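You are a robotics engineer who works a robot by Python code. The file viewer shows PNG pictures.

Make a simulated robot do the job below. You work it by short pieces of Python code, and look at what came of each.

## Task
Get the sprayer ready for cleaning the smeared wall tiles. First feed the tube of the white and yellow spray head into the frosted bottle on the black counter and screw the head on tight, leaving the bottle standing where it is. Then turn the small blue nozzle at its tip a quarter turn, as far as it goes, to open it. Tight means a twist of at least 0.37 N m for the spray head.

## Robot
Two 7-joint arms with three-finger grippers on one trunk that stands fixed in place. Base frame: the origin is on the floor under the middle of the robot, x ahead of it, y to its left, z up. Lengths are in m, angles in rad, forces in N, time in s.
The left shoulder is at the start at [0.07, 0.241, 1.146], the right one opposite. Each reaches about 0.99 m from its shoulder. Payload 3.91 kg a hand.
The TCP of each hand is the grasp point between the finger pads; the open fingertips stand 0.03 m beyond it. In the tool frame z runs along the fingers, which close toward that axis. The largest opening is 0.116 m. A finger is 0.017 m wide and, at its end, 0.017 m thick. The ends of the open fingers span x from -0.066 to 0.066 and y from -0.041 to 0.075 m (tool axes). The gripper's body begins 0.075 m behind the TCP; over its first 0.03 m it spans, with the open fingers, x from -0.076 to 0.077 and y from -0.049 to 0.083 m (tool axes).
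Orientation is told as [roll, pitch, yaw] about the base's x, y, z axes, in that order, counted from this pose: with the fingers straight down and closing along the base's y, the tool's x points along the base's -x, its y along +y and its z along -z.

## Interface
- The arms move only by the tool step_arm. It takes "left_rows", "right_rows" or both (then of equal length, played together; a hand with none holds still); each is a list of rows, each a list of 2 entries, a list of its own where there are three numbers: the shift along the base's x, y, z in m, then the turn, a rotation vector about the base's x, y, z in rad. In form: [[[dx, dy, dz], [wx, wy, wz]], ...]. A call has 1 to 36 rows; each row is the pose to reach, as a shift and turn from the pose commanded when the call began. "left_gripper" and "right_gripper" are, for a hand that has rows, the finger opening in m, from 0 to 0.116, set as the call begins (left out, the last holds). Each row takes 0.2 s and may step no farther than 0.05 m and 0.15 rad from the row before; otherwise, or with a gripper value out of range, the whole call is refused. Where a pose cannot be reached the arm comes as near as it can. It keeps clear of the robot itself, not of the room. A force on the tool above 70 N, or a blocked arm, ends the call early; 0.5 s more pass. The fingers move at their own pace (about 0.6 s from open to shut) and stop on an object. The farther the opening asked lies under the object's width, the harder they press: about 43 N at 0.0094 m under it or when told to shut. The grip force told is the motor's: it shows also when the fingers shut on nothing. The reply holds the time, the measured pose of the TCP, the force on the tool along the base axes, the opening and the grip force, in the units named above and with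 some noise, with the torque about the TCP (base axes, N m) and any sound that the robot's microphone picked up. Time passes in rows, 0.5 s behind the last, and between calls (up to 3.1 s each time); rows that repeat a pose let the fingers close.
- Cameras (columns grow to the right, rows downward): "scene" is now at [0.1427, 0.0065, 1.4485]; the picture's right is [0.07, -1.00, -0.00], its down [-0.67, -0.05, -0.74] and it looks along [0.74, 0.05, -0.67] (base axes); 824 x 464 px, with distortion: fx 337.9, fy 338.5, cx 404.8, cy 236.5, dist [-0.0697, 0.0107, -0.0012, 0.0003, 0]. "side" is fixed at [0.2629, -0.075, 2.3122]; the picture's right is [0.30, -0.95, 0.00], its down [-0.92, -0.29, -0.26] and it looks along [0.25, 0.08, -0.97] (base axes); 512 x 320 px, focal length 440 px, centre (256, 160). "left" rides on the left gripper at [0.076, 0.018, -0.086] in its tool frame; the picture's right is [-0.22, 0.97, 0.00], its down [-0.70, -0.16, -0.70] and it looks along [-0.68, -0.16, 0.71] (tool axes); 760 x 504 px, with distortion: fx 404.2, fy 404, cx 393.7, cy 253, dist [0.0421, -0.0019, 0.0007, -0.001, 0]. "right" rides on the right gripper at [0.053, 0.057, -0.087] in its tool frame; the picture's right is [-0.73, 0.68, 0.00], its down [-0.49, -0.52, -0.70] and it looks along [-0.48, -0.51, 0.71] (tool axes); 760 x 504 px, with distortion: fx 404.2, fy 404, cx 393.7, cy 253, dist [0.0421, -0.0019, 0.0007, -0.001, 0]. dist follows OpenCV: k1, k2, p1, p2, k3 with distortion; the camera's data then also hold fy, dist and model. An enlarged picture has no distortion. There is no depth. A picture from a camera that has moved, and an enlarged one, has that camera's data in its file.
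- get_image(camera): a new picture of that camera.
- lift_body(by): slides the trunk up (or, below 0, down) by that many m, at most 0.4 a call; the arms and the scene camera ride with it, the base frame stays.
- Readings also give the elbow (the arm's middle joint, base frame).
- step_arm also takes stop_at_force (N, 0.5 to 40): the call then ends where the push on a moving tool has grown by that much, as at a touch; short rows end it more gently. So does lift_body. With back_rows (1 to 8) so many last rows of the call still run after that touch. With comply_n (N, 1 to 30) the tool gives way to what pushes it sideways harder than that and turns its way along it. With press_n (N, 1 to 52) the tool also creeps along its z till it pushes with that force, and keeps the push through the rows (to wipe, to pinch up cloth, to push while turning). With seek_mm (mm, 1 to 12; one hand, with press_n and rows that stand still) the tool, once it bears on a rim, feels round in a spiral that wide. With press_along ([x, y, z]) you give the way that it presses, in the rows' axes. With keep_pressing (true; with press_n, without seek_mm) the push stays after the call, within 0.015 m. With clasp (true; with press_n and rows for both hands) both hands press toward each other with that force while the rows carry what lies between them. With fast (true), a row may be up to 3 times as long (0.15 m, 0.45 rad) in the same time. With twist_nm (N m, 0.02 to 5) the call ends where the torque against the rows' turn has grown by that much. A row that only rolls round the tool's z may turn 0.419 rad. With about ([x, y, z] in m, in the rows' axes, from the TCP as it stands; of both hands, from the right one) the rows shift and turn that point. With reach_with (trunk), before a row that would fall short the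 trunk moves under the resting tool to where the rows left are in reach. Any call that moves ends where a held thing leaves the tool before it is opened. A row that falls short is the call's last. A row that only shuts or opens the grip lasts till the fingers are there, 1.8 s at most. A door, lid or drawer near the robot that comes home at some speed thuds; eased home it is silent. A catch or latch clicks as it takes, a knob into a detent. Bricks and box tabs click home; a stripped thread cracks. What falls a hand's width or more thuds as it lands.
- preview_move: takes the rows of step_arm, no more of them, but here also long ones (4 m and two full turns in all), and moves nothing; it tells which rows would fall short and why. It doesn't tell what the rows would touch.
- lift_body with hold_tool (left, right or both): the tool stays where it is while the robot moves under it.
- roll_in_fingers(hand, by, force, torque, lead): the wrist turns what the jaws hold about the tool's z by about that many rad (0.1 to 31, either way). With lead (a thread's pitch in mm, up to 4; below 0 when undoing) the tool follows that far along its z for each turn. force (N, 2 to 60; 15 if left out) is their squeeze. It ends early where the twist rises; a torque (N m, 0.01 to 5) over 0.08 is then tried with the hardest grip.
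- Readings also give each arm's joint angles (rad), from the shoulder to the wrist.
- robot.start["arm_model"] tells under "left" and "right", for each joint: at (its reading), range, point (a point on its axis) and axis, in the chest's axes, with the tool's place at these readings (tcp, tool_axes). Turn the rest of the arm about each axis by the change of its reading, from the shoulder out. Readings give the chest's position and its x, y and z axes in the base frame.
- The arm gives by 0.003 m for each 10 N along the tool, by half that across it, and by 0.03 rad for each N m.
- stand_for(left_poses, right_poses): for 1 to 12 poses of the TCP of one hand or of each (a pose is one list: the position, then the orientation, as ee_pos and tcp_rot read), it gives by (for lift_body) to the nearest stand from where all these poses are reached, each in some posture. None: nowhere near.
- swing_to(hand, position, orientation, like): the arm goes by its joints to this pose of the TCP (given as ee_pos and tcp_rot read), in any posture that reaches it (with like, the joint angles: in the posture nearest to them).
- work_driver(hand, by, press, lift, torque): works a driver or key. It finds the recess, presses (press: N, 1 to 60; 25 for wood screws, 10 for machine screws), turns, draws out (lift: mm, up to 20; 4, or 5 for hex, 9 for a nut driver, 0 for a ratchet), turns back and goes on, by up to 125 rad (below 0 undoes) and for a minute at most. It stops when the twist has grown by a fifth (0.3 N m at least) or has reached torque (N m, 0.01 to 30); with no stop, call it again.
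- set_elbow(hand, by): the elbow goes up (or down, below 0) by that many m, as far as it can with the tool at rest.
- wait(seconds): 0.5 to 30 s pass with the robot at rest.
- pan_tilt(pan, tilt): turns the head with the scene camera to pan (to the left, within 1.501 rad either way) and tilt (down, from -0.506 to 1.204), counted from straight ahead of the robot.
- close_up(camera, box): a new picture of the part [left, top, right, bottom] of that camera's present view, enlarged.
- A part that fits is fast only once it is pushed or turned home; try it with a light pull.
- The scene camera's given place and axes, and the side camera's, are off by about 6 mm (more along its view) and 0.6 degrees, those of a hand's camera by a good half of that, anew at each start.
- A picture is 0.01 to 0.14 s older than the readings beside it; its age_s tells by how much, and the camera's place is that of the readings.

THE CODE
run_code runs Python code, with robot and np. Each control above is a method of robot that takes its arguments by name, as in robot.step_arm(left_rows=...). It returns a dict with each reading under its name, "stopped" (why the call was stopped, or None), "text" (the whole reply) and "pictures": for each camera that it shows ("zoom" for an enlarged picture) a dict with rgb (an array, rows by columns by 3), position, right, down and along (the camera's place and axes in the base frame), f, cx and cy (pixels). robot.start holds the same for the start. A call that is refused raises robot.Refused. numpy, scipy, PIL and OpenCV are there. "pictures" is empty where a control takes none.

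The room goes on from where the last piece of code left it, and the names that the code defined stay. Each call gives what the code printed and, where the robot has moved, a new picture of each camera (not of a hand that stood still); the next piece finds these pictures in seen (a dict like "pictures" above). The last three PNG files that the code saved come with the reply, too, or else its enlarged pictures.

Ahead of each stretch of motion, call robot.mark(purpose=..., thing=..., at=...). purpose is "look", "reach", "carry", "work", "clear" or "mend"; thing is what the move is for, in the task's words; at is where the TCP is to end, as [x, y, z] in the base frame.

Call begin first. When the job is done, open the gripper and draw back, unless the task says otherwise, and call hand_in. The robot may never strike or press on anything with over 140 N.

Request:
begin()

```text
The code runs in /workdir/runs/start0.
time: 0.0
left_ee_pos: [0.6095, 0.3795, 1.3019]
left_tcp_rot: [0.0, 0.003, -0.001]
left_force: [-0.6, 0.3, 0.3]
left_torque: [-0.03, -0.01, -0.01]
left_finger_gap: 0.1163
left_gripper_force: 0.0
left_joint angles: [2.763, 0.024, -0.339, 1.155, 0.752, -1.977, 0.33]
left_elbow: [0.2352, 0.2607, 1.4788]
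right_ee_pos: [0.4168, -0.119, 1.2617]
right_tcp_rot: [0.0, 0.001, 0.002]
right_force: [-0.6, 0.2, 0.6]
right_torque: [0.01, -0.02, 0.0]
right_finger_gap: 0.1162
right_gripper_force: 0.1
right_joint angles: [2.69, 0.675, 1.176, 1.883, 1.758, 2.084, -2.766]
right_elbow: [0.2165, -0.4488, 1.4168]
trunk travel left (down, up): [-0.683, 0.157]
chest position: [0.0043, 0.0008, 1.1458]
chest axes: [[1.0, -0.0002, -0.0034], [0.0002, 1.0, -0.0001], [0.0034, 0.0001, 1.0]]
head pan, tilt: [0.072, 0.735]
at 0 s; pictures: scene, right, left, side
```

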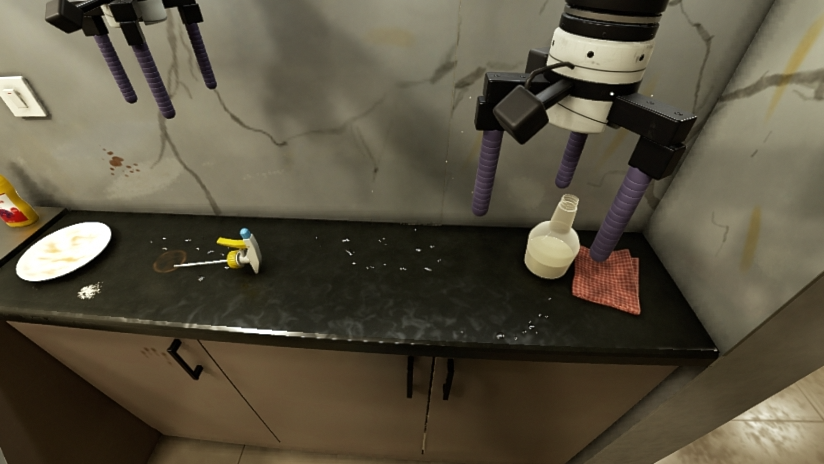

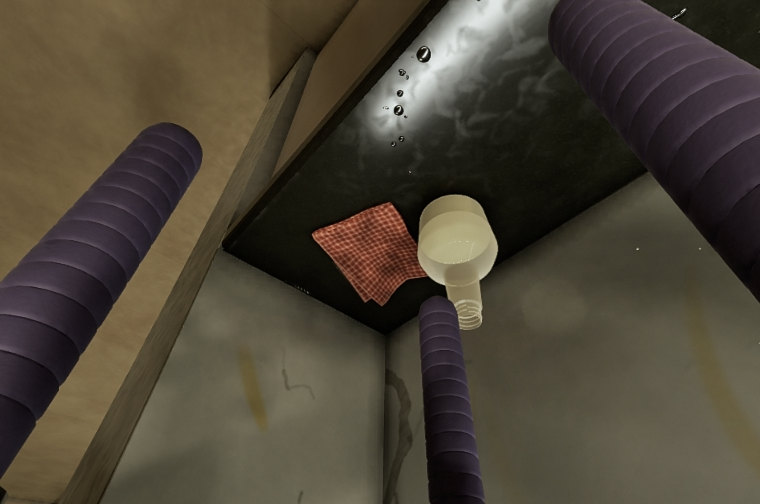

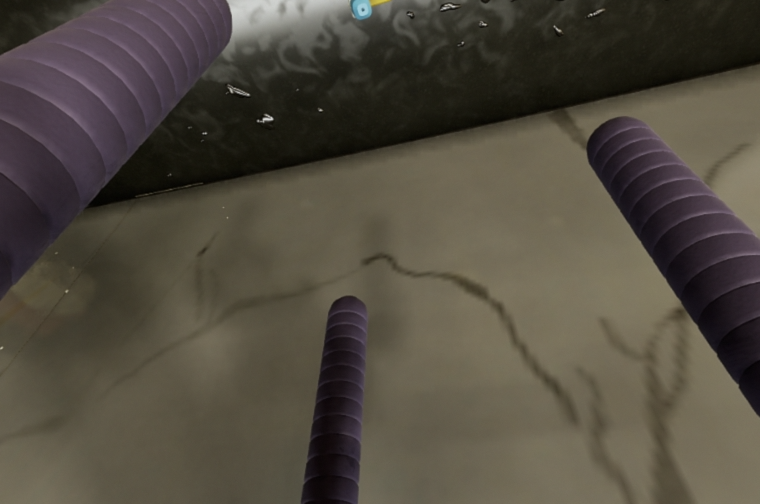

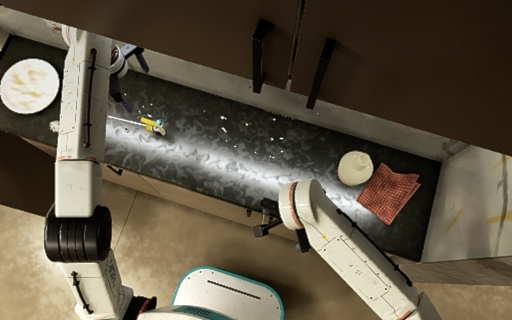

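```python
import json, cv2
from PIL import Image
print(robot.start.keys())
print(robot.start["arm_model"])
for k,v in robot.start["pictures"].items():
    print(k,{a:(b if a!='rgb' else b.shape) for a,b in v.items()})
z1=robot.close_up(camera="scene",box=[160,210,290,290])
z2=robot.close_up(camera="scene",box=[490,180,650,290])
z3=robot.close_up(camera="side",box=[95,95,191,155])
print(z1['text'])
```

```text
dict_keys(['stopped', 'text', 'time', 'left_ee_pos', 'left_tcp_rot', 'left_force', 'left_torque', 'left_finger_gap', 'left_gripper_force', 'left_joint angles', 'left_elbow', 'right_ee_pos', 'right_tcp_rot', 'right_force', 'right_torque', 'right_finger_gap', 'right_gripper_force', 'right_joint angles', 'right_elbow', 'trunk travel left (down, up)', 'chest position', 'chest axes', 'head pan, tilt', 'pictures', 'arm_model'])
{'left': {'at': [2.76216, 0.02443, -0.33894, 1.15454, 0.75276, -1.97781, 0.33022], 'range': [[-1.15192, 2.96706], [-0.40143, 2.56563], [-2.56563, 2.56563], [0.03491, 2.51327], [-2.86234, 2.86234], [-2.86234, 2.86234], [-3.00197, 3.00197]], 'point': [[0.0661, 0.165, 0.0006], [0.0661, 0.2409, 0.0006], [0.1068, 0.2436, 0.1039], [0.2304, 0.2607, 0.3333], [0.3481, 0.2963, 0.3721], [0.5994, 0.3795, 0.386], [0.5997, 0.3795, 0.331]], 'axis': [[0.0, -1.0, -0.0001], [-0.9302, 0.0, 0.3672], [-0.3671, -0.0244, -0.9299], [-0.3177, 0.9428, 0.1007], [-0.948, -0.3139, -0.0523], [-0.2839, -0.8192, 0.4984], [-0.0059, -0.0001, 1.0]], 'slides': [False, False, False, False, False, False, False], 'tcp': [0.6007, 0.3795, 0.161], 'tool_axes': [[-1.0, 0.0001, -0.0059], [0.0001, 1.0, 0.0001], [0.0059, 0.0001, -1.0]]}, 'right': {'at': [2.68903, 0.67562, 1.17565, 1.88251, 1.7579, 2.08322, -2.76547], 'range': [[-1.15192, 2.96706], [-0.40143, 2.56563], [-2.56563, 2.56563], [0.03491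, 2.51327], [-2.86234, 2.86234], [-2.86234, 2.86234], [-3.00197, 3.00197]], 'point': [[0.0661, -0.1652, 0.0006], [0.0661, -0.2411, 0.0006], [0.1037, -0.3105, 0.0786], [0.2109, -0.4491, 0.2722], [0.2853, -0.3519, 0.3125], [0.4085, -0.1193, 0.3444], [0.4088, -0.1193, 0.2894]], 'axis': [[0.0, -1.0, -0.0001], [0.9008, 0.0, -0.4342], [0.3388, -0.6255, 0.7029], [-0.7269, 0.3003, 0.6176], [0.4646, 0.8773, 0.1203], [-0.3149, 0.8057, -0.5017], [0.0055, 0.0003, -1.0]], 'slides': [False, False, False, False, False, False, False], 'tcp': [0.4098, -0.1192, 0.1194], 'tool_axes': [[-1.0, 0.0005, -0.0055], [0.0005, 1.0, 0.0003], [0.0055, 0.0003, -1.0]]}}
scene {'position': array([0.1427, 0.0065, 1.4485]), 'right': array([ 7.210e-02, -9.974e-01, -2.000e-04]), 'down': array([-0.6706, -0.0483, -0.7402]), 'along': array([ 0.7383,  0.0535, -0.6724]), 'f': 337.9, 'cx': 404.8, 'cy': 236.5, 'fy': 338.5, 'dist': array([-0.0697,  0.0107, -0.0012,  0.0003,  0.    ]), 'model': 'radial', 'age_s': 0.052, 'rgb': (464, 824, 3)}
right {'position': array([ 0.3663, -0.0626,  1.3486]), 'right': array([ 7.315e-01,  6.817e-01, -5.000e-04]), 'down': array([ 0.4875, -0.5226,  0.6995]), 'along': array([ 0.4767, -0.512 , -0.7146]), 'f': 404.2, 'cx': 393.7, 'cy': 253.0, 'fy': 404.0, 'dist': array([ 0.0421, -0.0019,  0.0007, -0.001 ,  0.    ]), 'model': 'radial', 'age_s': 0.035, 'rgb': (504, 760, 3)}
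left {'position': array([0.5339, 0.3956, 1.389 ]), 'right': array([ 2.246e-01,  9.745e-01, -1.000e-04]), 'down': array([ 0.6979, -0.1608,  0.6979]), 'along': array([ 0.6801, -0.1568, -0.7162]), 'f': 404.2, 'cx': 393.7, 'cy': 253.0, 'fy': 404.0, 'dist': array([ 0.0421, -0.0019,  0.0007, -0.001 ,  0.    ]), 'model': 'radial', 'age_s': 0.027, 'rgb': (504, 760, 3)}
side {'position': array([ 0.2629, -0.075 ,  2.3122]), 'right': array([ 0.3033, -0.9529,  0.    ]), 'down': array([-0.9205, -0.293 , -0.2584]), 'along': array([ 0.2463,  0.0784, -0.966 ]), 'f': 439.6, 'cx': 256.0, 'cy': 160.0, 'age_s': 0.117, 'rgb': (320, 512, 3)}
5.54 times; it has an f, cx and cy of its own
at 0 s; pictures: 002_zoom.png, 003_zoom.png, 004_zoom.png
```

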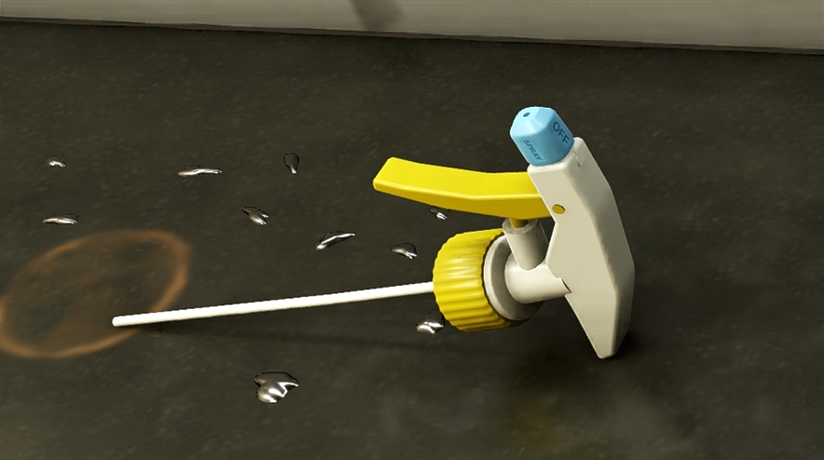

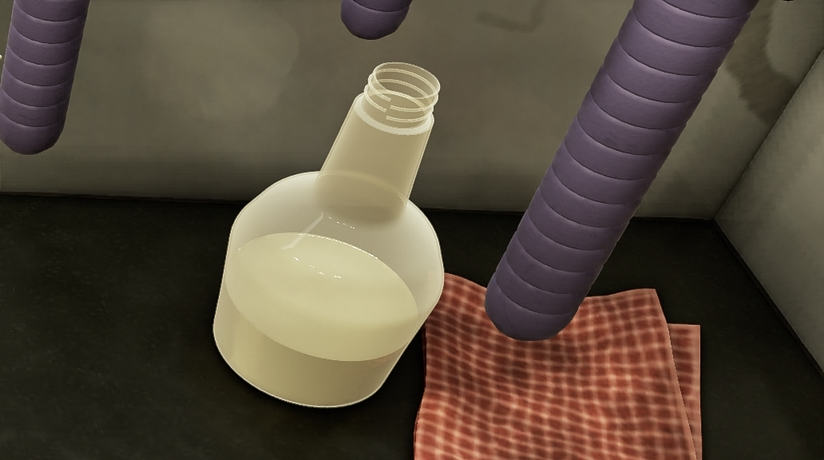

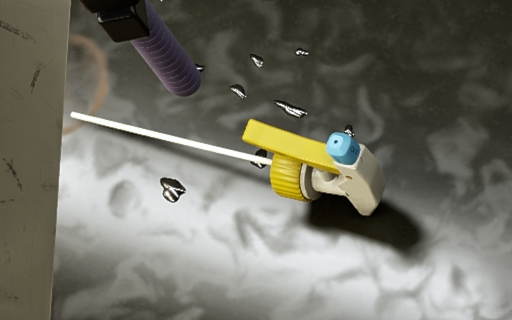

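```python
from scipy.spatial.transform import Rotation as Rot
np.set_printoptions(precision=4,suppress=True,linewidth=150)
def ray(p,u,v):
    f=p['f']; fy=p.get('fy',f)
    if 'dist' in p and p['dist'] is not None:
        K=np.array([[f,0,p['cx']],[0,fy,p['cy']],[0,0,1.]])
        x,y=cv2.undistortPoints(np.array([[[u,v]]],float),K,np.array(p['dist'],float))[0,0]
    else:
        x,y=(u-p['cx'])/f,(v-p['cy'])/fy
    d=x*np.array(p['right'])+y*np.array(p['down'])+np.array(p['along'])
    return np.array(p['position'],float),d/np.linalg.norm(d)
def proj(p,P):
    P=np.atleast_2d(P)-np.array(p['position'])
    x=P@np.array(p['right']);y=P@np.array(p['down']);z=P@np.array(p['along'])
    x=x/z;y=y/z
    if 'dist' in p and p['dist'] is not None:
        k1,k2,p1,p2,k3=p['dist'];r2=x*x+y*y;s=1+k1*r2+k2*r2*r2+k3*r2**3
        x,y=x*s+2*p1*x*y+p2*(r2+2*x*x),y*s+p1*(r2+2*y*y)+2*p2*x*y
    return np.c_[x*p['f']+p['cx'],y*p.get('fy',p['f'])+p['cy']]
def tri(*rays):
    A=np.zeros((3,3));b=np.zeros(3)
    for o,d in rays:
        M=np.eye(3)-np.outer(d,d);A+=M;b+=M@o
    P=np.linalg.solve(A,b)
    return P,[float(np.linalg.norm(np.cross(P-o,d))) for o,d in rays]
def onz(r,z):
    o,d=r;return o+d*(z-o[2])/d[2]
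Z1=z1['pictures']['zoom'];Z2=z2['pictures']['zoom'];Z3=z3['pictures']['zoom']
print({a:b for a,b in Z1.items() if a!='rgb'})
for n,a,b in [('tubetip',(114,322),(72,116)),('nozzle',(526,114),(337,144)),('tail',(606,357),(366,214)),('trig tip',(382,172),(247,130))]:
    print(n,tri(ray(Z1,*a),ray(Z3,*b)))
z4=robot.close_up(camera="side",box=[320,135,416,195]);Z4=z4['pictures']['zoom']
z5=robot.close_up(camera="right",box=[350,180,580,340]);Z5=z5['pictures']['zoom']
z6=robot.close_up(camera="left",box=[300,0,440,90]);Z6=z6['pictures']['zoom']
```

```text
{'position': array([0.1427, 0.0065, 1.4485]), 'right': array([ 0.0721, -0.9974, -0.0002]), 'down': array([-0.6706, -0.0483, -0.7402]), 'along': array([ 0.7383,  0.0535, -0.6724]), 'f': 1872.4, 'cx': 1438.4, 'cy': 150.6, 'age_s': 0.052}
tubetip (array([0.6163, 0.5728, 0.8905]), [0.003046637109354849, 0.0030466371093548703])
nozzle (array([0.6175, 0.3618, 1.0132]), [0.0023807674143247904, 0.0023807674143244404])
tail (array([0.6128, 0.3688, 0.8892]), [0.0024857270769595994, 0.00248572707695956])
trig tip (array([0.6182, 0.4277, 0.9803]), [0.002401638063539227, 0.002401638063539462])
at 0 s; pictures: 005_zoom.png, 006_zoom.png, 007_zoom.png
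```

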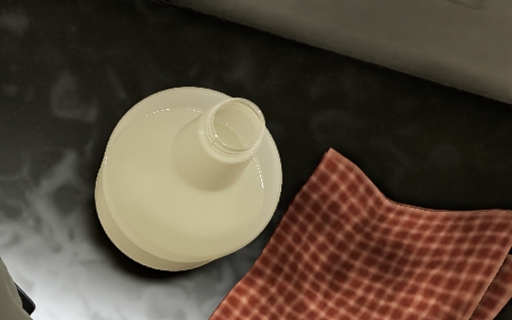

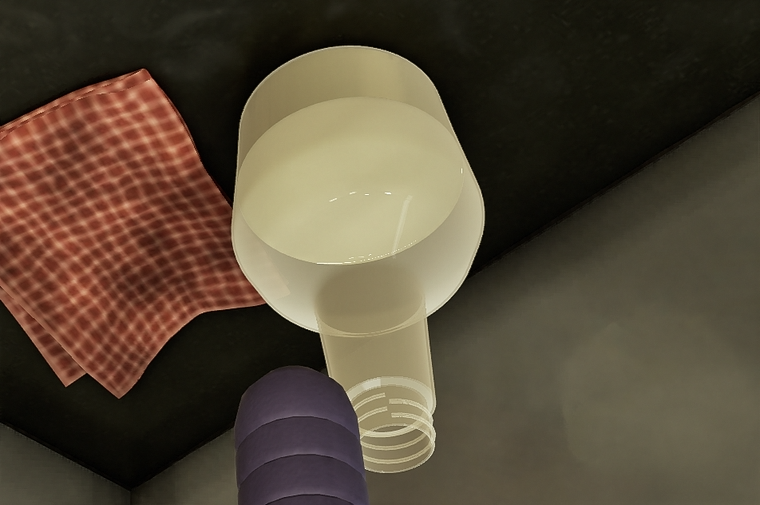

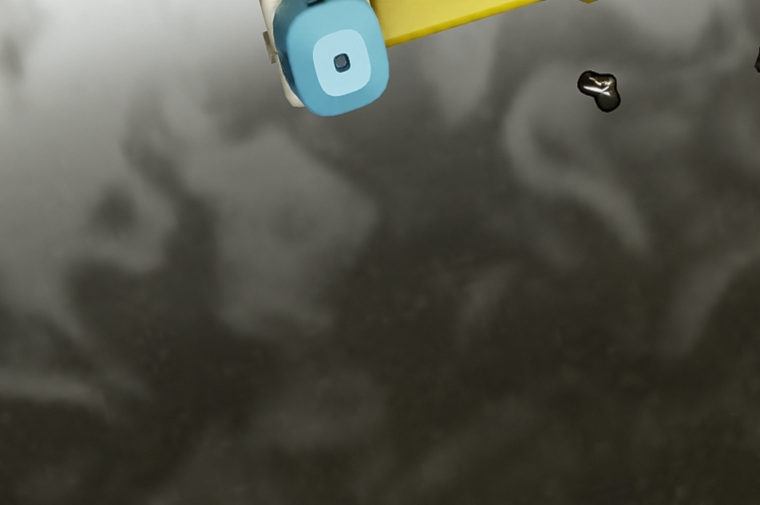

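```python
S0=robot.start['pictures']
print('mouth',tri(ray(Z2,405,84),ray(Z4,238,124),ray(Z5,394,449)))
print('mouth s-r',tri(ray(Z2,405,84),ray(Z5,394,449)))
print('mouth s-side',tri(ray(Z2,405,84),ray(Z4,238,124)))
print('nozzle',tri(ray(Z1,526,114),ray(Z3,337,144),ray(Z6,342,62)))
print('corner',tri(ray(Z2,714,219),ray(Z5,131,490),ray(S0['side'],441,162)))
print('cloth corner',tri(ray(Z2,655,290),ray(Z5,121,397),ray(S0['side'],419,175)))
print('front right corner',tri(ray(S0['scene'],719,351),ray(S0['right'],222,246),ray(S0['side'],422,261)))
for uv in [(70,209),(250,215),(400,223),(640,232)]: print('back',onz(ray(S0['scene'],*uv),0.885))
for uv in [(30,310),(250,331),(400,344),(715,351)]: print('front',onz(ray(S0['scene'],*uv),0.885))
for uv in [(100,35),(256,80),(400,127),(510,157)]:
    print([onz(ray(S0['side'],*uv),z) for z in (1.55,1.65,1.75,1.85)])
z7=robot.close_up(camera="side",box=[200,0,392,120]);Z7=z7['pictures']['zoom']
z8=robot.close_up(camera="side",box=[20,0,212,120]);Z8=z8['pictures']['zoom']
z9=robot.close_up(camera="scene",box=[400,0,824,280]);Z9=z9['pictures']['zoom']
```

```text
mouth (array([ 0.6788, -0.2736,  1.0783]), [0.004290951808785344, 0.0008502329710085386, 0.003803953644687123])
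mouth s-r (array([ 0.6755, -0.2712,  1.0809]), [0.004022405580768095, 0.004022405580768168])
mouth s-side (array([ 0.6809, -0.2735,  1.0733]), [0.0018205529761855853, 0.0018205529761856696])
nozzle (array([0.6133, 0.3558, 1.0214]), [0.005099568827285066, 0.0030040527678964818, 0.003962215083216111])
corner (array([ 0.7998, -0.5468,  0.9049]), [0.003757795412695286, 0.004057787890280634, 0.0011194191124757522])
cloth corner (array([ 0.7362, -0.4867,  0.9027]), [0.0035991518317385167, 0.0033480642224563606, 0.00028785400689247464])
front right corner (array([ 0.4692, -0.5532,  0.8988]), [0.004549894052046043, 0.003652757794083088, 0.002484488609320135])
back [0.8082 1.039  0.885 ]
back [0.8172 0.476  0.885 ]
back [0.8124 0.0675 0.885 ]
back [ 0.8219 -0.5575  0.885 ]
front [0.4687 0.8352 0.885 ]
front [0.4699 0.3295 0.885 ]
front [0.4665 0.0389 0.885 ]
front [ 0.4815 -0.5573  0.885 ]
[array([0.6048, 0.3519, 1.55  ]), array([0.56  , 0.2959, 1.65  ]), array([0.5151, 0.2399, 1.75  ]), array([0.4703, 0.1839, 1.85  ])]
[array([0.6061, 0.0342, 1.55  ]), array([0.5611, 0.0199, 1.65  ]), array([0.5161, 0.0056, 1.75  ]), array([ 0.471 , -0.0088,  1.85  ])]
[array([ 0.5969, -0.2455,  1.55  ]), array([ 0.553 , -0.2231,  1.65  ]), array([ 0.5092, -0.2008,  1.75  ]), array([ 0.4654, -0.1784,  1.85  ])]
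[array([ 0.6011, -0.4467,  1.55  ]), array([ 0.5567, -0.3979,  1.65  ]), array([ 0.5123, -0.3491,  1.75  ]), array([ 0.468 , -0.3004,  1.85  ])]
at 0 s; pictures: 008_zoom.png, 009_zoom.png, 010_zoom.png
```

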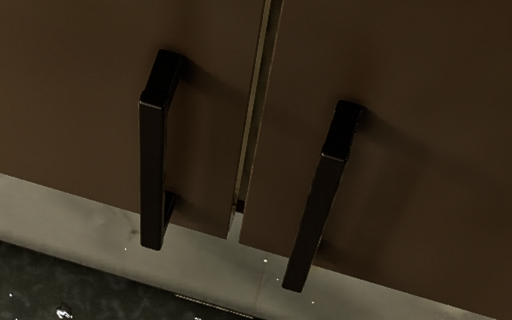

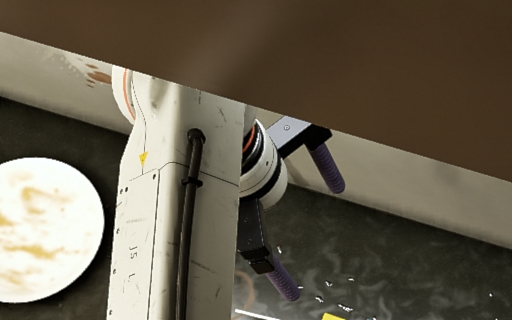

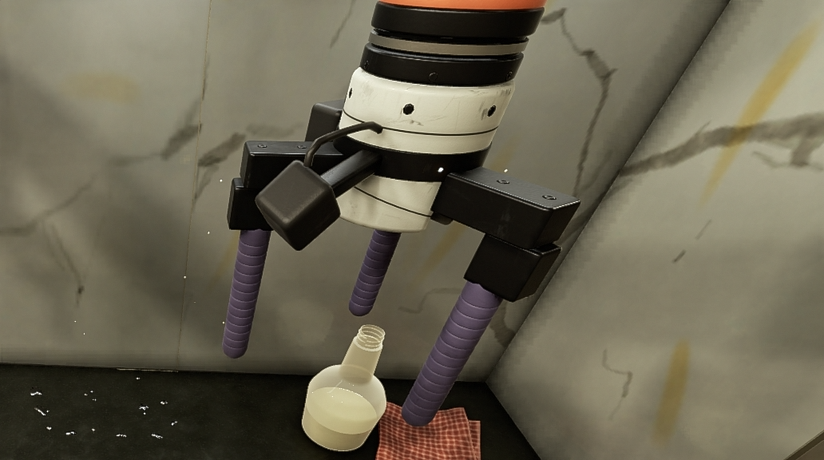

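```python
R0=np.diag([-1.,1,-1])
def Rtool(rpy): return Rot.from_euler('xyz',rpy).as_matrix()@R0
def rpy_of(R): return Rot.from_matrix(R@R0.T).as_euler('xyz')
def pose(r,h): return np.array(r[h+'_ee_pos']),Rtool(r[h+'_tcp_rot'])
FD=[np.array([np.cos(a),np.sin(a),0]) for a in np.radians([90,210,330])]
def fingers(p,R,gap):
    r=gap/2+0.0085
    return [(p+R@(d*r+[0,0,0.0215]),p+R@(d*r+[0,0,-0.06])) for d in FD]
def draw_sph(im,pic,P,rad,col=(0,255,0)):
    o=np.array(pic['position']);d=P-o;d/=np.linalg.norm(d)
    a=np.cross(d,[0.3,0.5,0.8]);a/=np.linalg.norm(a);b=np.cross(d,a)
    t=np.linspace(0,2*np.pi,40)
    pts=proj(pic,P+rad*(np.outer(np.cos(t),a)+np.outer(np.sin(t),b)))
    if np.abs(pts).max()<1e4: cv2.polylines(im,[np.round(pts*16).astype(np.int32)],True,col,1,cv2.LINE_AA,4)
zl=robot.close_up(camera="scene",box=[40,0,280,135]);ZL=zl['pictures']['zoom']
ims=[]
for pic,h in [(Z9,'right'),(ZL,'left'),(S0['right'],'right'),(S0['left'],'left'),(Z8,'left')]:
    im=np.ascontiguousarray(pic['rgb']).copy()
    for a,b in fingers(*pose(robot.start,h),0.116):
        draw_sph(im,pic,a,0.0085);draw_sph(im,pic,(a*3+b)/4,0.0085)
        if pic is Z9 or pic is ZL or pic is Z8: draw_sph(im,pic,b,0.0085)
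    ims.append(im)
def save(n,*ims,vert=True):
    if vert:
        W=max(i.shape[1] for i in ims); out=np.vstack([np.pad(i,((0,0),(0,W-i.shape[1]),(0,0))) for i in ims])
    else:
        H=max(i.shape[0] for i in ims); out=np.hstack([np.pad(i,((0,H-i.shape[0]),(0,0),(0,0))) for i in ims])
    Image.fromarray(out).save(n)
save('a.png',ims[0],ims[1]);save('b.png',ims[2],ims[3]);save('c.png',ims[4])
def onx(r,x):
    o,d=r;return o+d*(x-o[0])/d[0]
print([onx(ray(S0['scene'],*uv),0.45) for uv in [(410,358),(409,397),(450,361),(446,399)]])
for x in (0.44,0.47,0.5,0.53): print([onx(ray(Z7,*uv),x) for uv in [(151,102),(151,247),(334,157),(292,290)]])
```

```text
[array([0.45  , 0.0192, 0.8658]), array([0.45  , 0.0196, 0.6872]), array([ 0.45  , -0.0548,  0.864 ]), array([ 0.45  , -0.0624,  0.69  ])]
[array([ 0.44  , -0.0192,  1.9965]), array([ 0.44  , -0.0193,  1.8892]), array([ 0.44  , -0.0765,  1.9948]), array([ 0.44  , -0.0766,  1.8878])]
[array([ 0.47  , -0.0097,  1.943 ]), array([ 0.47  , -0.0099,  1.8175]), array([ 0.47  , -0.0768,  1.9411]), array([ 0.47  , -0.0768,  1.8159])]
[array([ 0.5   , -0.0002,  1.8895]), array([ 0.5   , -0.0005,  1.7459]), array([ 0.5   , -0.077 ,  1.8873]), array([ 0.5   , -0.0771,  1.7441])]
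[array([0.53  , 0.0092, 1.836 ]), array([0.53  , 0.009 , 1.6742]), array([ 0.53  , -0.0773,  1.8335]), array([ 0.53  , -0.0773,  1.6722])]
at 0 s; pictures: a.png, b.png, c.png
```

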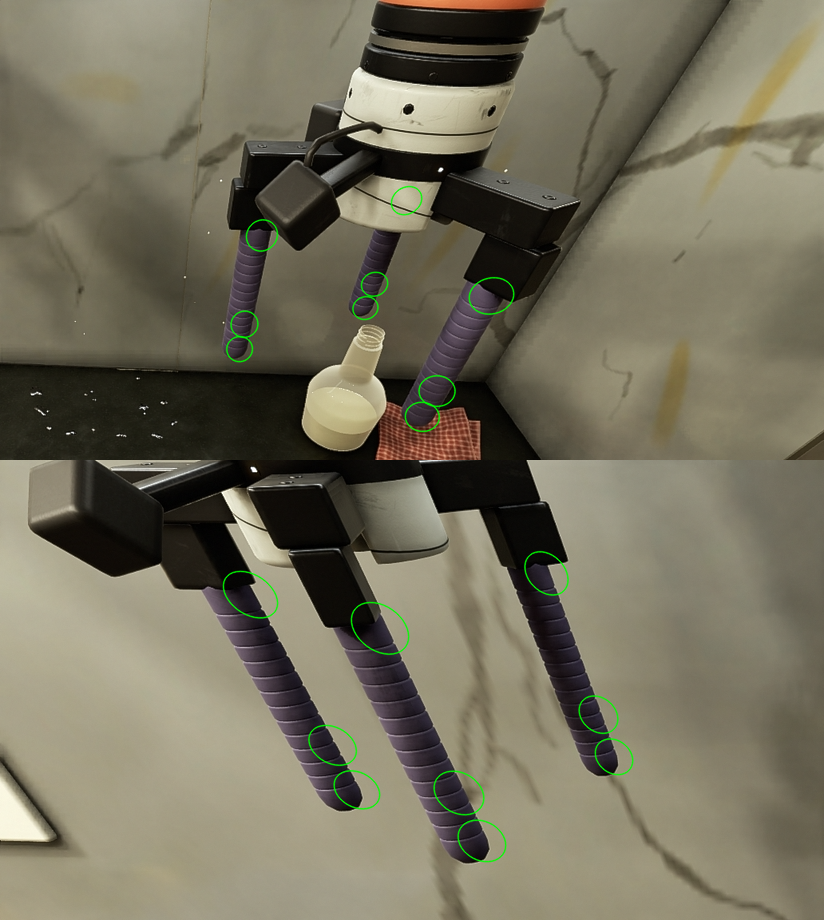

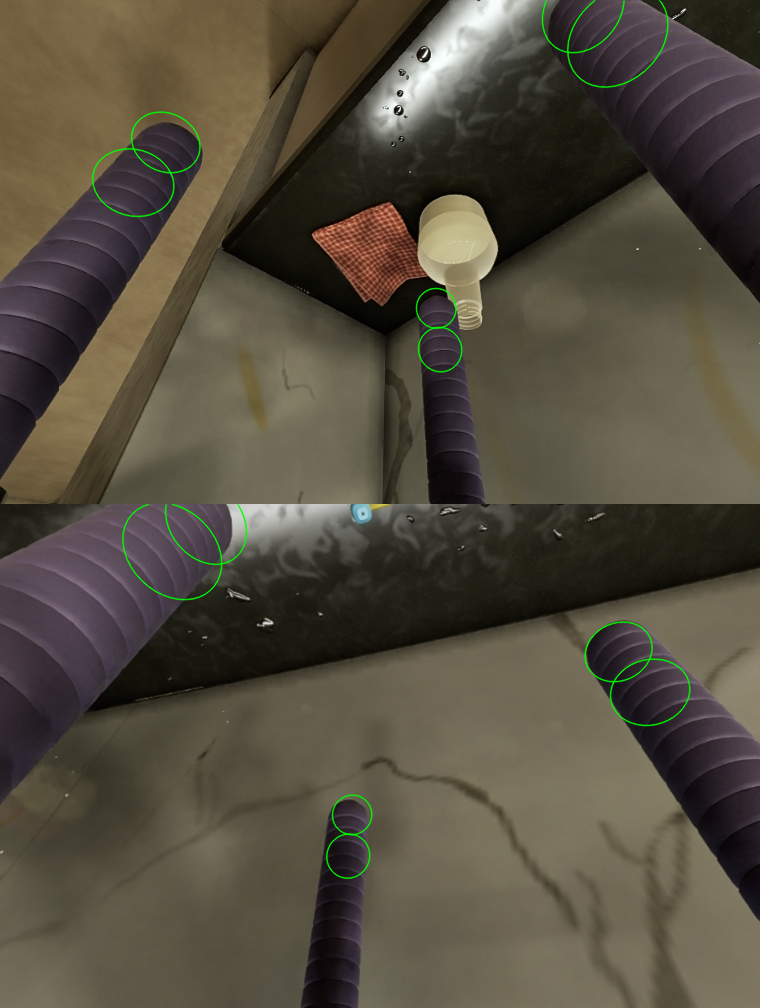

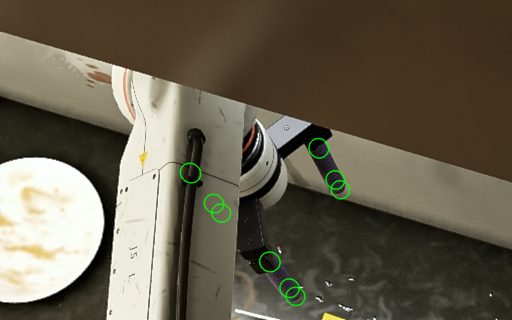

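```python
from scipy.optimize import least_squares
def corr(pic,x):
    q=dict(pic);A=np.c_[pic['right'],pic['down'],pic['along']]
    u,_,vt=np.linalg.svd(A);A=u@vt
    q['position']=np.array(pic['position'])+A@x[:3]
    B=A@Rot.from_rotvec(x[3:6]).as_matrix()
    q['right'],q['down'],q['along']=B.T
    return q
def rays(p,uv):
    uv=np.asarray(uv,float).reshape(-1,2);f=p['f'];fy=p.get('fy',f)
    if p.get('dist') is not None:
        K=np.array([[f,0,p['cx']],[0,fy,p['cy']],[0,0,1.]])
        xy=cv2.undistortPoints(uv[:,None],K,np.array(p['dist'],float))[:,0]
    else: xy=np.c_[(uv[:,0]-p['cx'])/f,(uv[:,1]-p['cy'])/fy]
    d=xy[:,:1]*p['right']+xy[:,1:]*p['down']+p['along']
    return np.array(p['position']),d/np.linalg.norm(d,axis=1)[:,None]
def ray_seg(o,d,a,b):
    L=np.linalg.norm(b-a);e=(b-a)/L;w=a-o
    de=d@e;dw=d@w;ew=e@w
    s=(de*dw-ew)/np.maximum(1-de**2,1e-9);sc=np.clip(s,0,L)
    P=a+sc[:,None]*e
    return np.linalg.norm(np.cross(P-o,d),axis=1),s,np.linalg.norm(P-o,axis=1)
def purple(rgb):
    im=cv2.GaussianBlur(rgb.astype(np.float32),(0,0),0.8)
    r,g,b=im[...,0],im[...,1],im[...,2]
    return ((b-g)/(g+8)>0.03)&((r-g)/(g+8)>0.08)
def contour(mask,minarea=150):
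    m=cv2.morphologyEx(mask.astype(np.uint8),cv2.MORPH_CLOSE,np.ones((5,5),np.uint8))
    m=cv2.morphologyEx(m,cv2.MORPH_OPEN,np.ones((5,5),np.uint8))
    cs,_=cv2.findContours(m,cv2.RETR_EXTERNAL,cv2.CHAIN_APPROX_NONE)
    pts=np.vstack([c[:,0] for c in cs if cv2.contourArea(c)>minarea])
    H,W=m.shape
    return pts[(pts[:,0]>2)&(pts[:,0]<W-3)&(pts[:,1]>2)&(pts[:,1]<H-3)]
ZR2=robot.close_up(camera="scene",box=[440,120,700,270])['pictures']['zoom']
ZS2=robot.close_up(camera="side",box=[90,40,202,120])['pictures']['zoom']
obs=[];ims=[]
for cam,pic,h in [('scene',ZR2,'right'),('scene',ZL,'left'),('right',S0['right'],'right'),('left',S0['left'],'left'),('side',ZS2,'left')]:
    pts=contour(purple(pic['rgb']))[::3]
    o,d=rays(pic,pts);F=fingers(*pose(robot.start,h),0.116)
    D=[ray_seg(o,d,a,b) for a,b in F];k=np.argmin([x[0] for x in D],axis=0)
    dist=np.choose(k,[x[0] for x in D]);s=np.choose(k,[x[1] for x in D])
    ok=(dist<0.016)&(s<0.07)
    obs.append((cam,pic,h,pts[ok],k[ok]))
    im=np.ascontiguousarray(pic['rgb']).copy()
    for u,v in pts[ok]: im[v,u]=(0,255,0)
    ims.append(im)
save('a.png',ims[0],ims[1]);save('b.png',ims[2],ims[3]);save('c.png',ims[4])
```

```text
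at 0 s; pictures: a.png, b.png, c.png
```

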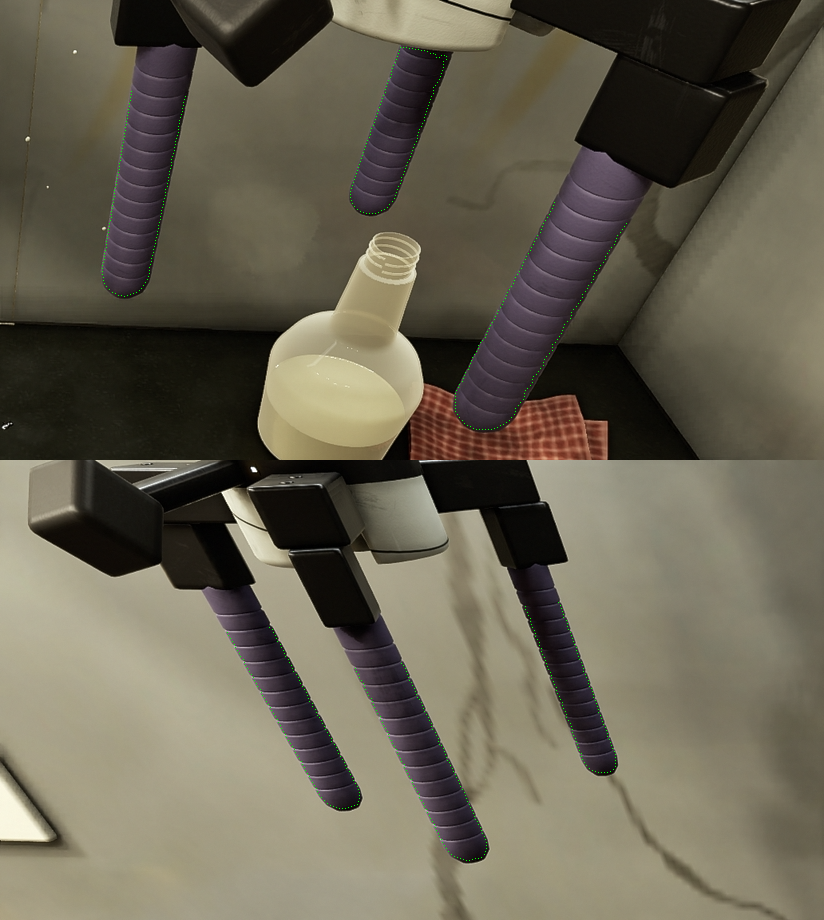

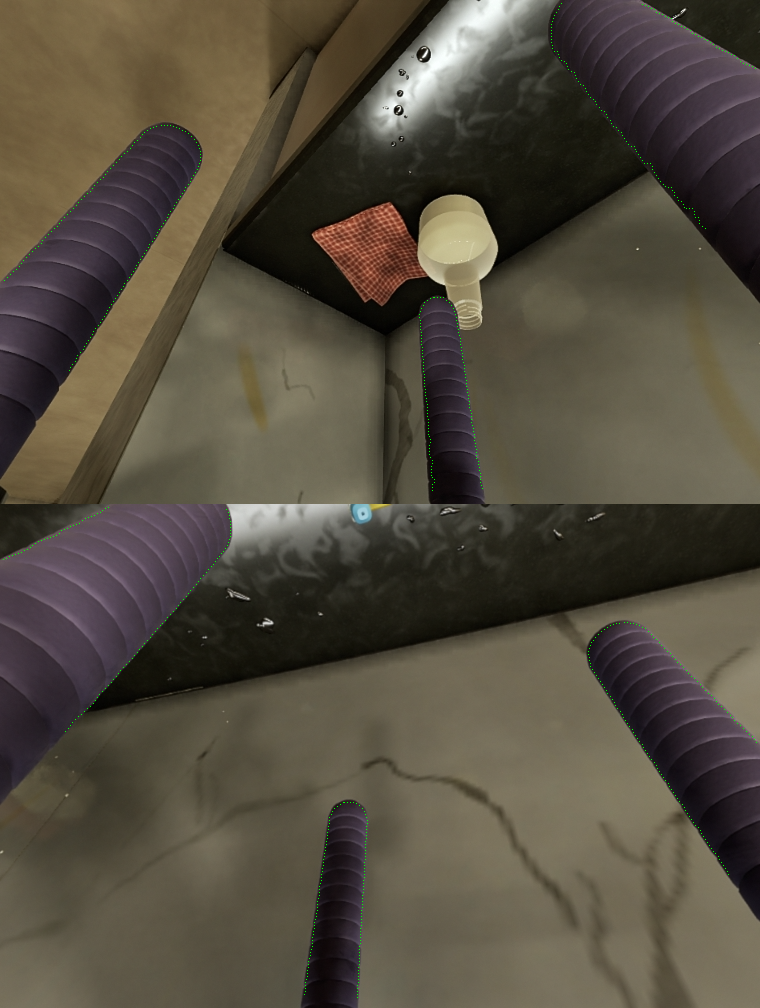

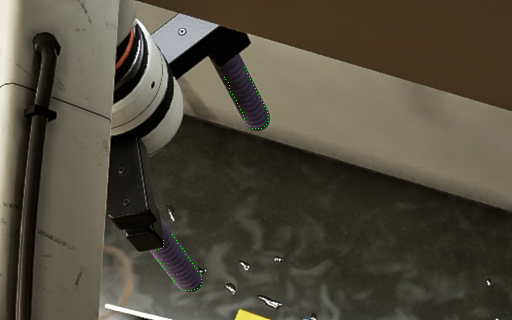

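```python
ZA=robot.close_up(camera="side",box=[330,145,474,235])['pictures']['zoom']
ZB=robot.close_up(camera="scene",box=[480,220,730,360])['pictures']['zoom']
ZC=robot.close_up(camera="right",box=[200,170,460,342])['pictures']['zoom']
```

```text
at 0 s; pictures: 014_zoom.png, 015_zoom.png, 016_zoom.png
```

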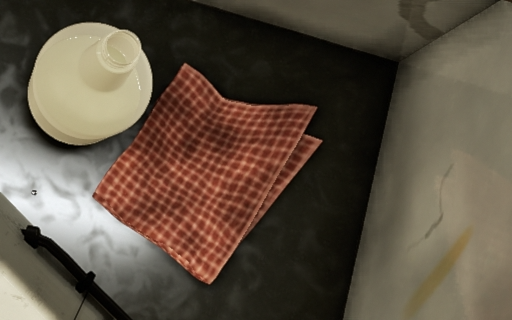

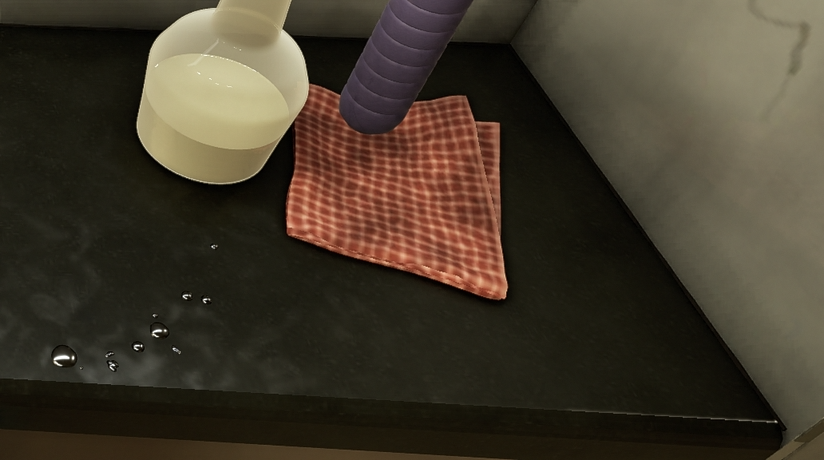

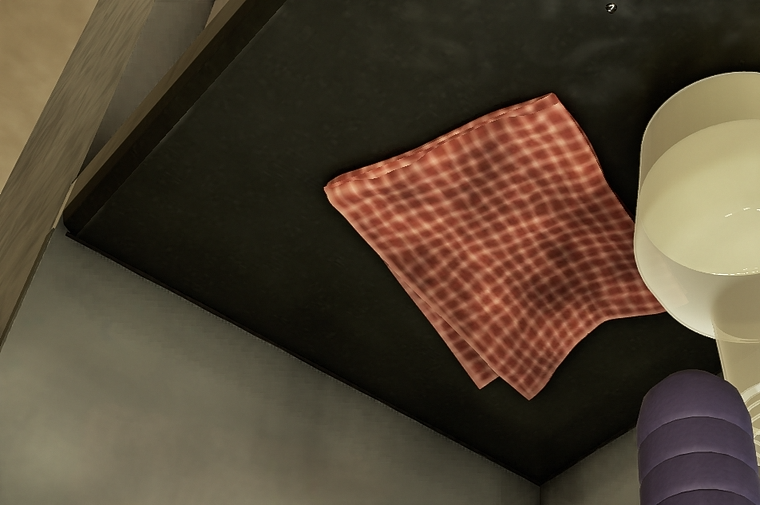

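```python
ties={
 'c1':[('side',ZA,(317.5,107)),('scene',ZB,(466,95.5)),('right',ZC,(529.5,400))],
 'c2':[('side',ZA,(322,140.5)),('scene',ZB,(499.5,122.5)),('right',ZC,(479,389))],
 'c3':[('side',ZA,(209,284)),('scene',ZB,(506,299)),('right',ZC,(324.5,187))],
 'c4':[('side',ZA,(92.5,197)),('scene',ZB,(287,235)),('right',ZC,(554.5,93.5))],
 'drop':[('side',ZA,(34,192.5)),('scene',ZB,(214,246)),('right',ZC,(611.5,7.5))],
 'corner':[('side',ZA,(398,63)),('scene',ZB,(510,44)),('right',ZC,(540,486))],
 'nozzle':[('scene',Z1,(526,114)),('side',Z3,(337,144)),('left',Z6,(342,62))],
 'tubetip':[('scene',Z1,(115,322)),('side',Z3,(72,116))],
 'd1':[('scene',Z1,(275,386)),('side',Z3,(172,189))],
 'd2':[('scene',Z1,(255,216)),('side',Z3,(237.5,91))],
 'd3':[('scene',Z1,(291.5,163)),('side',Z3,(256.5,61))],
 'mouth':[('scene',Z2,(405,84)),('side',Z4,(238,124)),('right',Z5,(394,449))],
}
ties.pop('d2');ties.pop('d3')
cams=['scene','side','left','right']
def res(x):
    X={c:x[6*i:6*i+6] for i,c in enumerate(cams)};rad,tipz,rr=x[24:27];out=[]
    H={'left':x[27:33],'right':x[33:39]}
    for cam,pic,h,pts,k in obs:
        o,d=rays(corr(pic,X[cam]),pts);p,R=pose(robot.start,h)
        if cam!=h: p=p+H[h][:3];R=Rot.from_rotvec(H[h][3:]).as_matrix()@R
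        for j in range(3):
            m=k==j
            if m.sum()==0: continue
            a=p+R@(FD[j]*(0.0665+rr)+[0,0,0.0215+tipz]);b=p+R@(FD[j]*(0.0665+rr)+[0,0,-0.06])
            ds,s,L=ray_seg(o,d[m],a,b)
            out.append((ds-0.0085-rad)/0.0008)
    for n,l in ties.items():
        rs=[ray(corr(p,X[c]),*uv) for c,p,uv in l];P,_=tri(*rs)
        for o,d in rs: out.append(np.cross(P-o,d)/0.0005)
    for c,s in zip(cams,(1,1,.55,.55)):
        out.append(X[c]/(s*np.array([.004,.004,.007,.007,.007,.007])))
    out.append(x[24:27]/[0.001,0.002,0.0003])
    for h in H: out.append(H[h]/[.0004,.0004,.0004,.002,.002,.002])
    return np.concatenate(out)
sol=least_squares(res,np.zeros(39),loss='soft_l1',x_scale=0.003)
X={c:sol.x[6*i:6*i+6] for i,c in enumerate(cams)}
print(X,sol.x[24:],np.sqrt(np.mean(sol.fun**2)))
for n,l in ties.items():
    P,e=tri(*[ray(corr(p,X[c]),*uv) for c,p,uv in l]);print(n,P,np.array(e))
```

```text
{'scene': array([0.0014, 0.0014, 0.0015, 0.0063, 0.0059, 0.0054]), 'side': array([-0.0013,  0.0012,  0.0078, -0.0007,  0.002 , -0.0001]), 'left': array([0.0012, 0.0006, 0.0026, 0.0037, 0.0003, 0.0034]), 'right': array([-0.0013, -0.0015, -0.0011,  0.0021,  0.0016,  0.0012])} [-0.0006 -0.002   0.0001 -0.      0.0002  0.0002 -0.0006 -0.0018 -0.0002  0.0014  0.0001  0.      0.0002  0.0002 -0.0016] 0.7858093092149606
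c1 [ 0.7329 -0.4868  0.9056] [0.0001 0.0001 0.0002]
c2 [ 0.7023 -0.4968  0.9081] [0.0004 0.0001 0.0004]
c3 [ 0.5441 -0.4285  0.9076] [0.0003 0.0006 0.0004]
c4 [ 0.5901 -0.3106  0.9034] [0.0004 0.0002 0.0004]
drop [ 0.5774 -0.2593  0.9033] [0.0002 0.0001 0.0003]
corner [ 0.7969 -0.5488  0.9056] [0.0003 0.0001 0.0003]
nozzle [0.6151 0.3535 1.0207] [0.0004 0.0008 0.0005]
tubetip [0.6134 0.5589 0.9028] [0. 0.]
d1 [0.5881 0.4815 0.8994] [0.0001 0.0001]
mouth [ 0.6757 -0.2741  1.0801] [0.0009 0.0002 0.001 ]
at 0 s; pictures: none, as the robot has not moved
```

```python
def zoom(cam,box): return corr(robot.close_up(camera=cam,box=[int(round(b)) for b in box])['pictures']['zoom'],X[cam])
def rectify(pic,O,ex,ey,xr,yr,s=4000,grid=0.01):
    xs=np.arange(xr[0],xr[1],1/s);ys=np.arange(yr[1],yr[0],-1/s)
    G=np.array(O)+xs[None,:,None]*np.array(ex)+ys[:,None,None]*np.array(ey)
    uv=proj(pic,G.reshape(-1,3)).reshape(len(ys),len(xs),2).astype(np.float32)
    im=cv2.remap(np.ascontiguousarray(pic['rgb']),uv[...,0],uv[...,1],cv2.INTER_CUBIC)
    ov=im.copy()
    for g in np.arange(np.ceil(xr[0]/grid),xr[1]/grid):
        u=int(round((g*grid-xr[0])*s));cv2.line(ov,(u,0),(u,len(ys)),(255,0,0) if g==0 else (0,255,255),1)
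    for g in np.arange(np.ceil(yr[0]/grid),yr[1]/grid):
        v=int(round((yr[1]-g*grid)*s));cv2.line(ov,(0,v),(len(xs),v),(255,0,0) if g==0 else (0,255,255),1)
    im=cv2.addWeighted(im,0.7,ov,0.3,0)
    for g in np.arange(np.ceil(xr[0]/grid),xr[1]/grid):
        cv2.putText(im,str(int(round(g*grid*1000))),(int((g*grid-xr[0])*s)-8,10),0,0.33,(255,255,255),1)
    for g in np.arange(np.ceil(yr[0]/grid),yr[1]/grid):
        cv2.putText(im,str(int(round(g*grid*1000))),(0,int((yr[1]-g*grid)*s)+3),0,0.33,(255,255,255),1)
    return im
M=np.array([0.6757,-0.2741,1.0801])
ims=[]
for pic in (corr(Z2,X['scene']),corr(Z5,X['right'])):
    d=M-pic['position'];d[2]=0;d/=np.linalg.norm(d)
    ims.append(rectify(pic,[M[0],M[1],0.902],np.cross(d,[0,0,1]),[0,0,1],(-0.065,0.065),(-0.06,0.2),3000))
save('a.png',*ims,vert=False)
ZH=zoom('scene',[165,212,285,280]);ZHs=zoom('side',[102,100,182,150])
save('b.png',rectify(ZH,[0.614,0.35,0.902],[0,-1,0],[0,0,1],(-0.22,0.04),(-0.02,0.14)),rectify(ZHs,[0.614,0.35,0.95],[0,-1,0],[1,0,0],(-0.22,0.04),(-0.04,0.04)))
save('c.png',cv2.resize(ZH['rgb'][60:420,350:750],None,fx=2,fy=2,interpolation=cv2.INTER_CUBIC),cv2.resize(ZHs['rgb'][80:260,220:460],None,fx=3,fy=3,interpolation=cv2.INTER_CUBIC))
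```

```text
at 0 s; pictures: a.png, b.png, c.png
```

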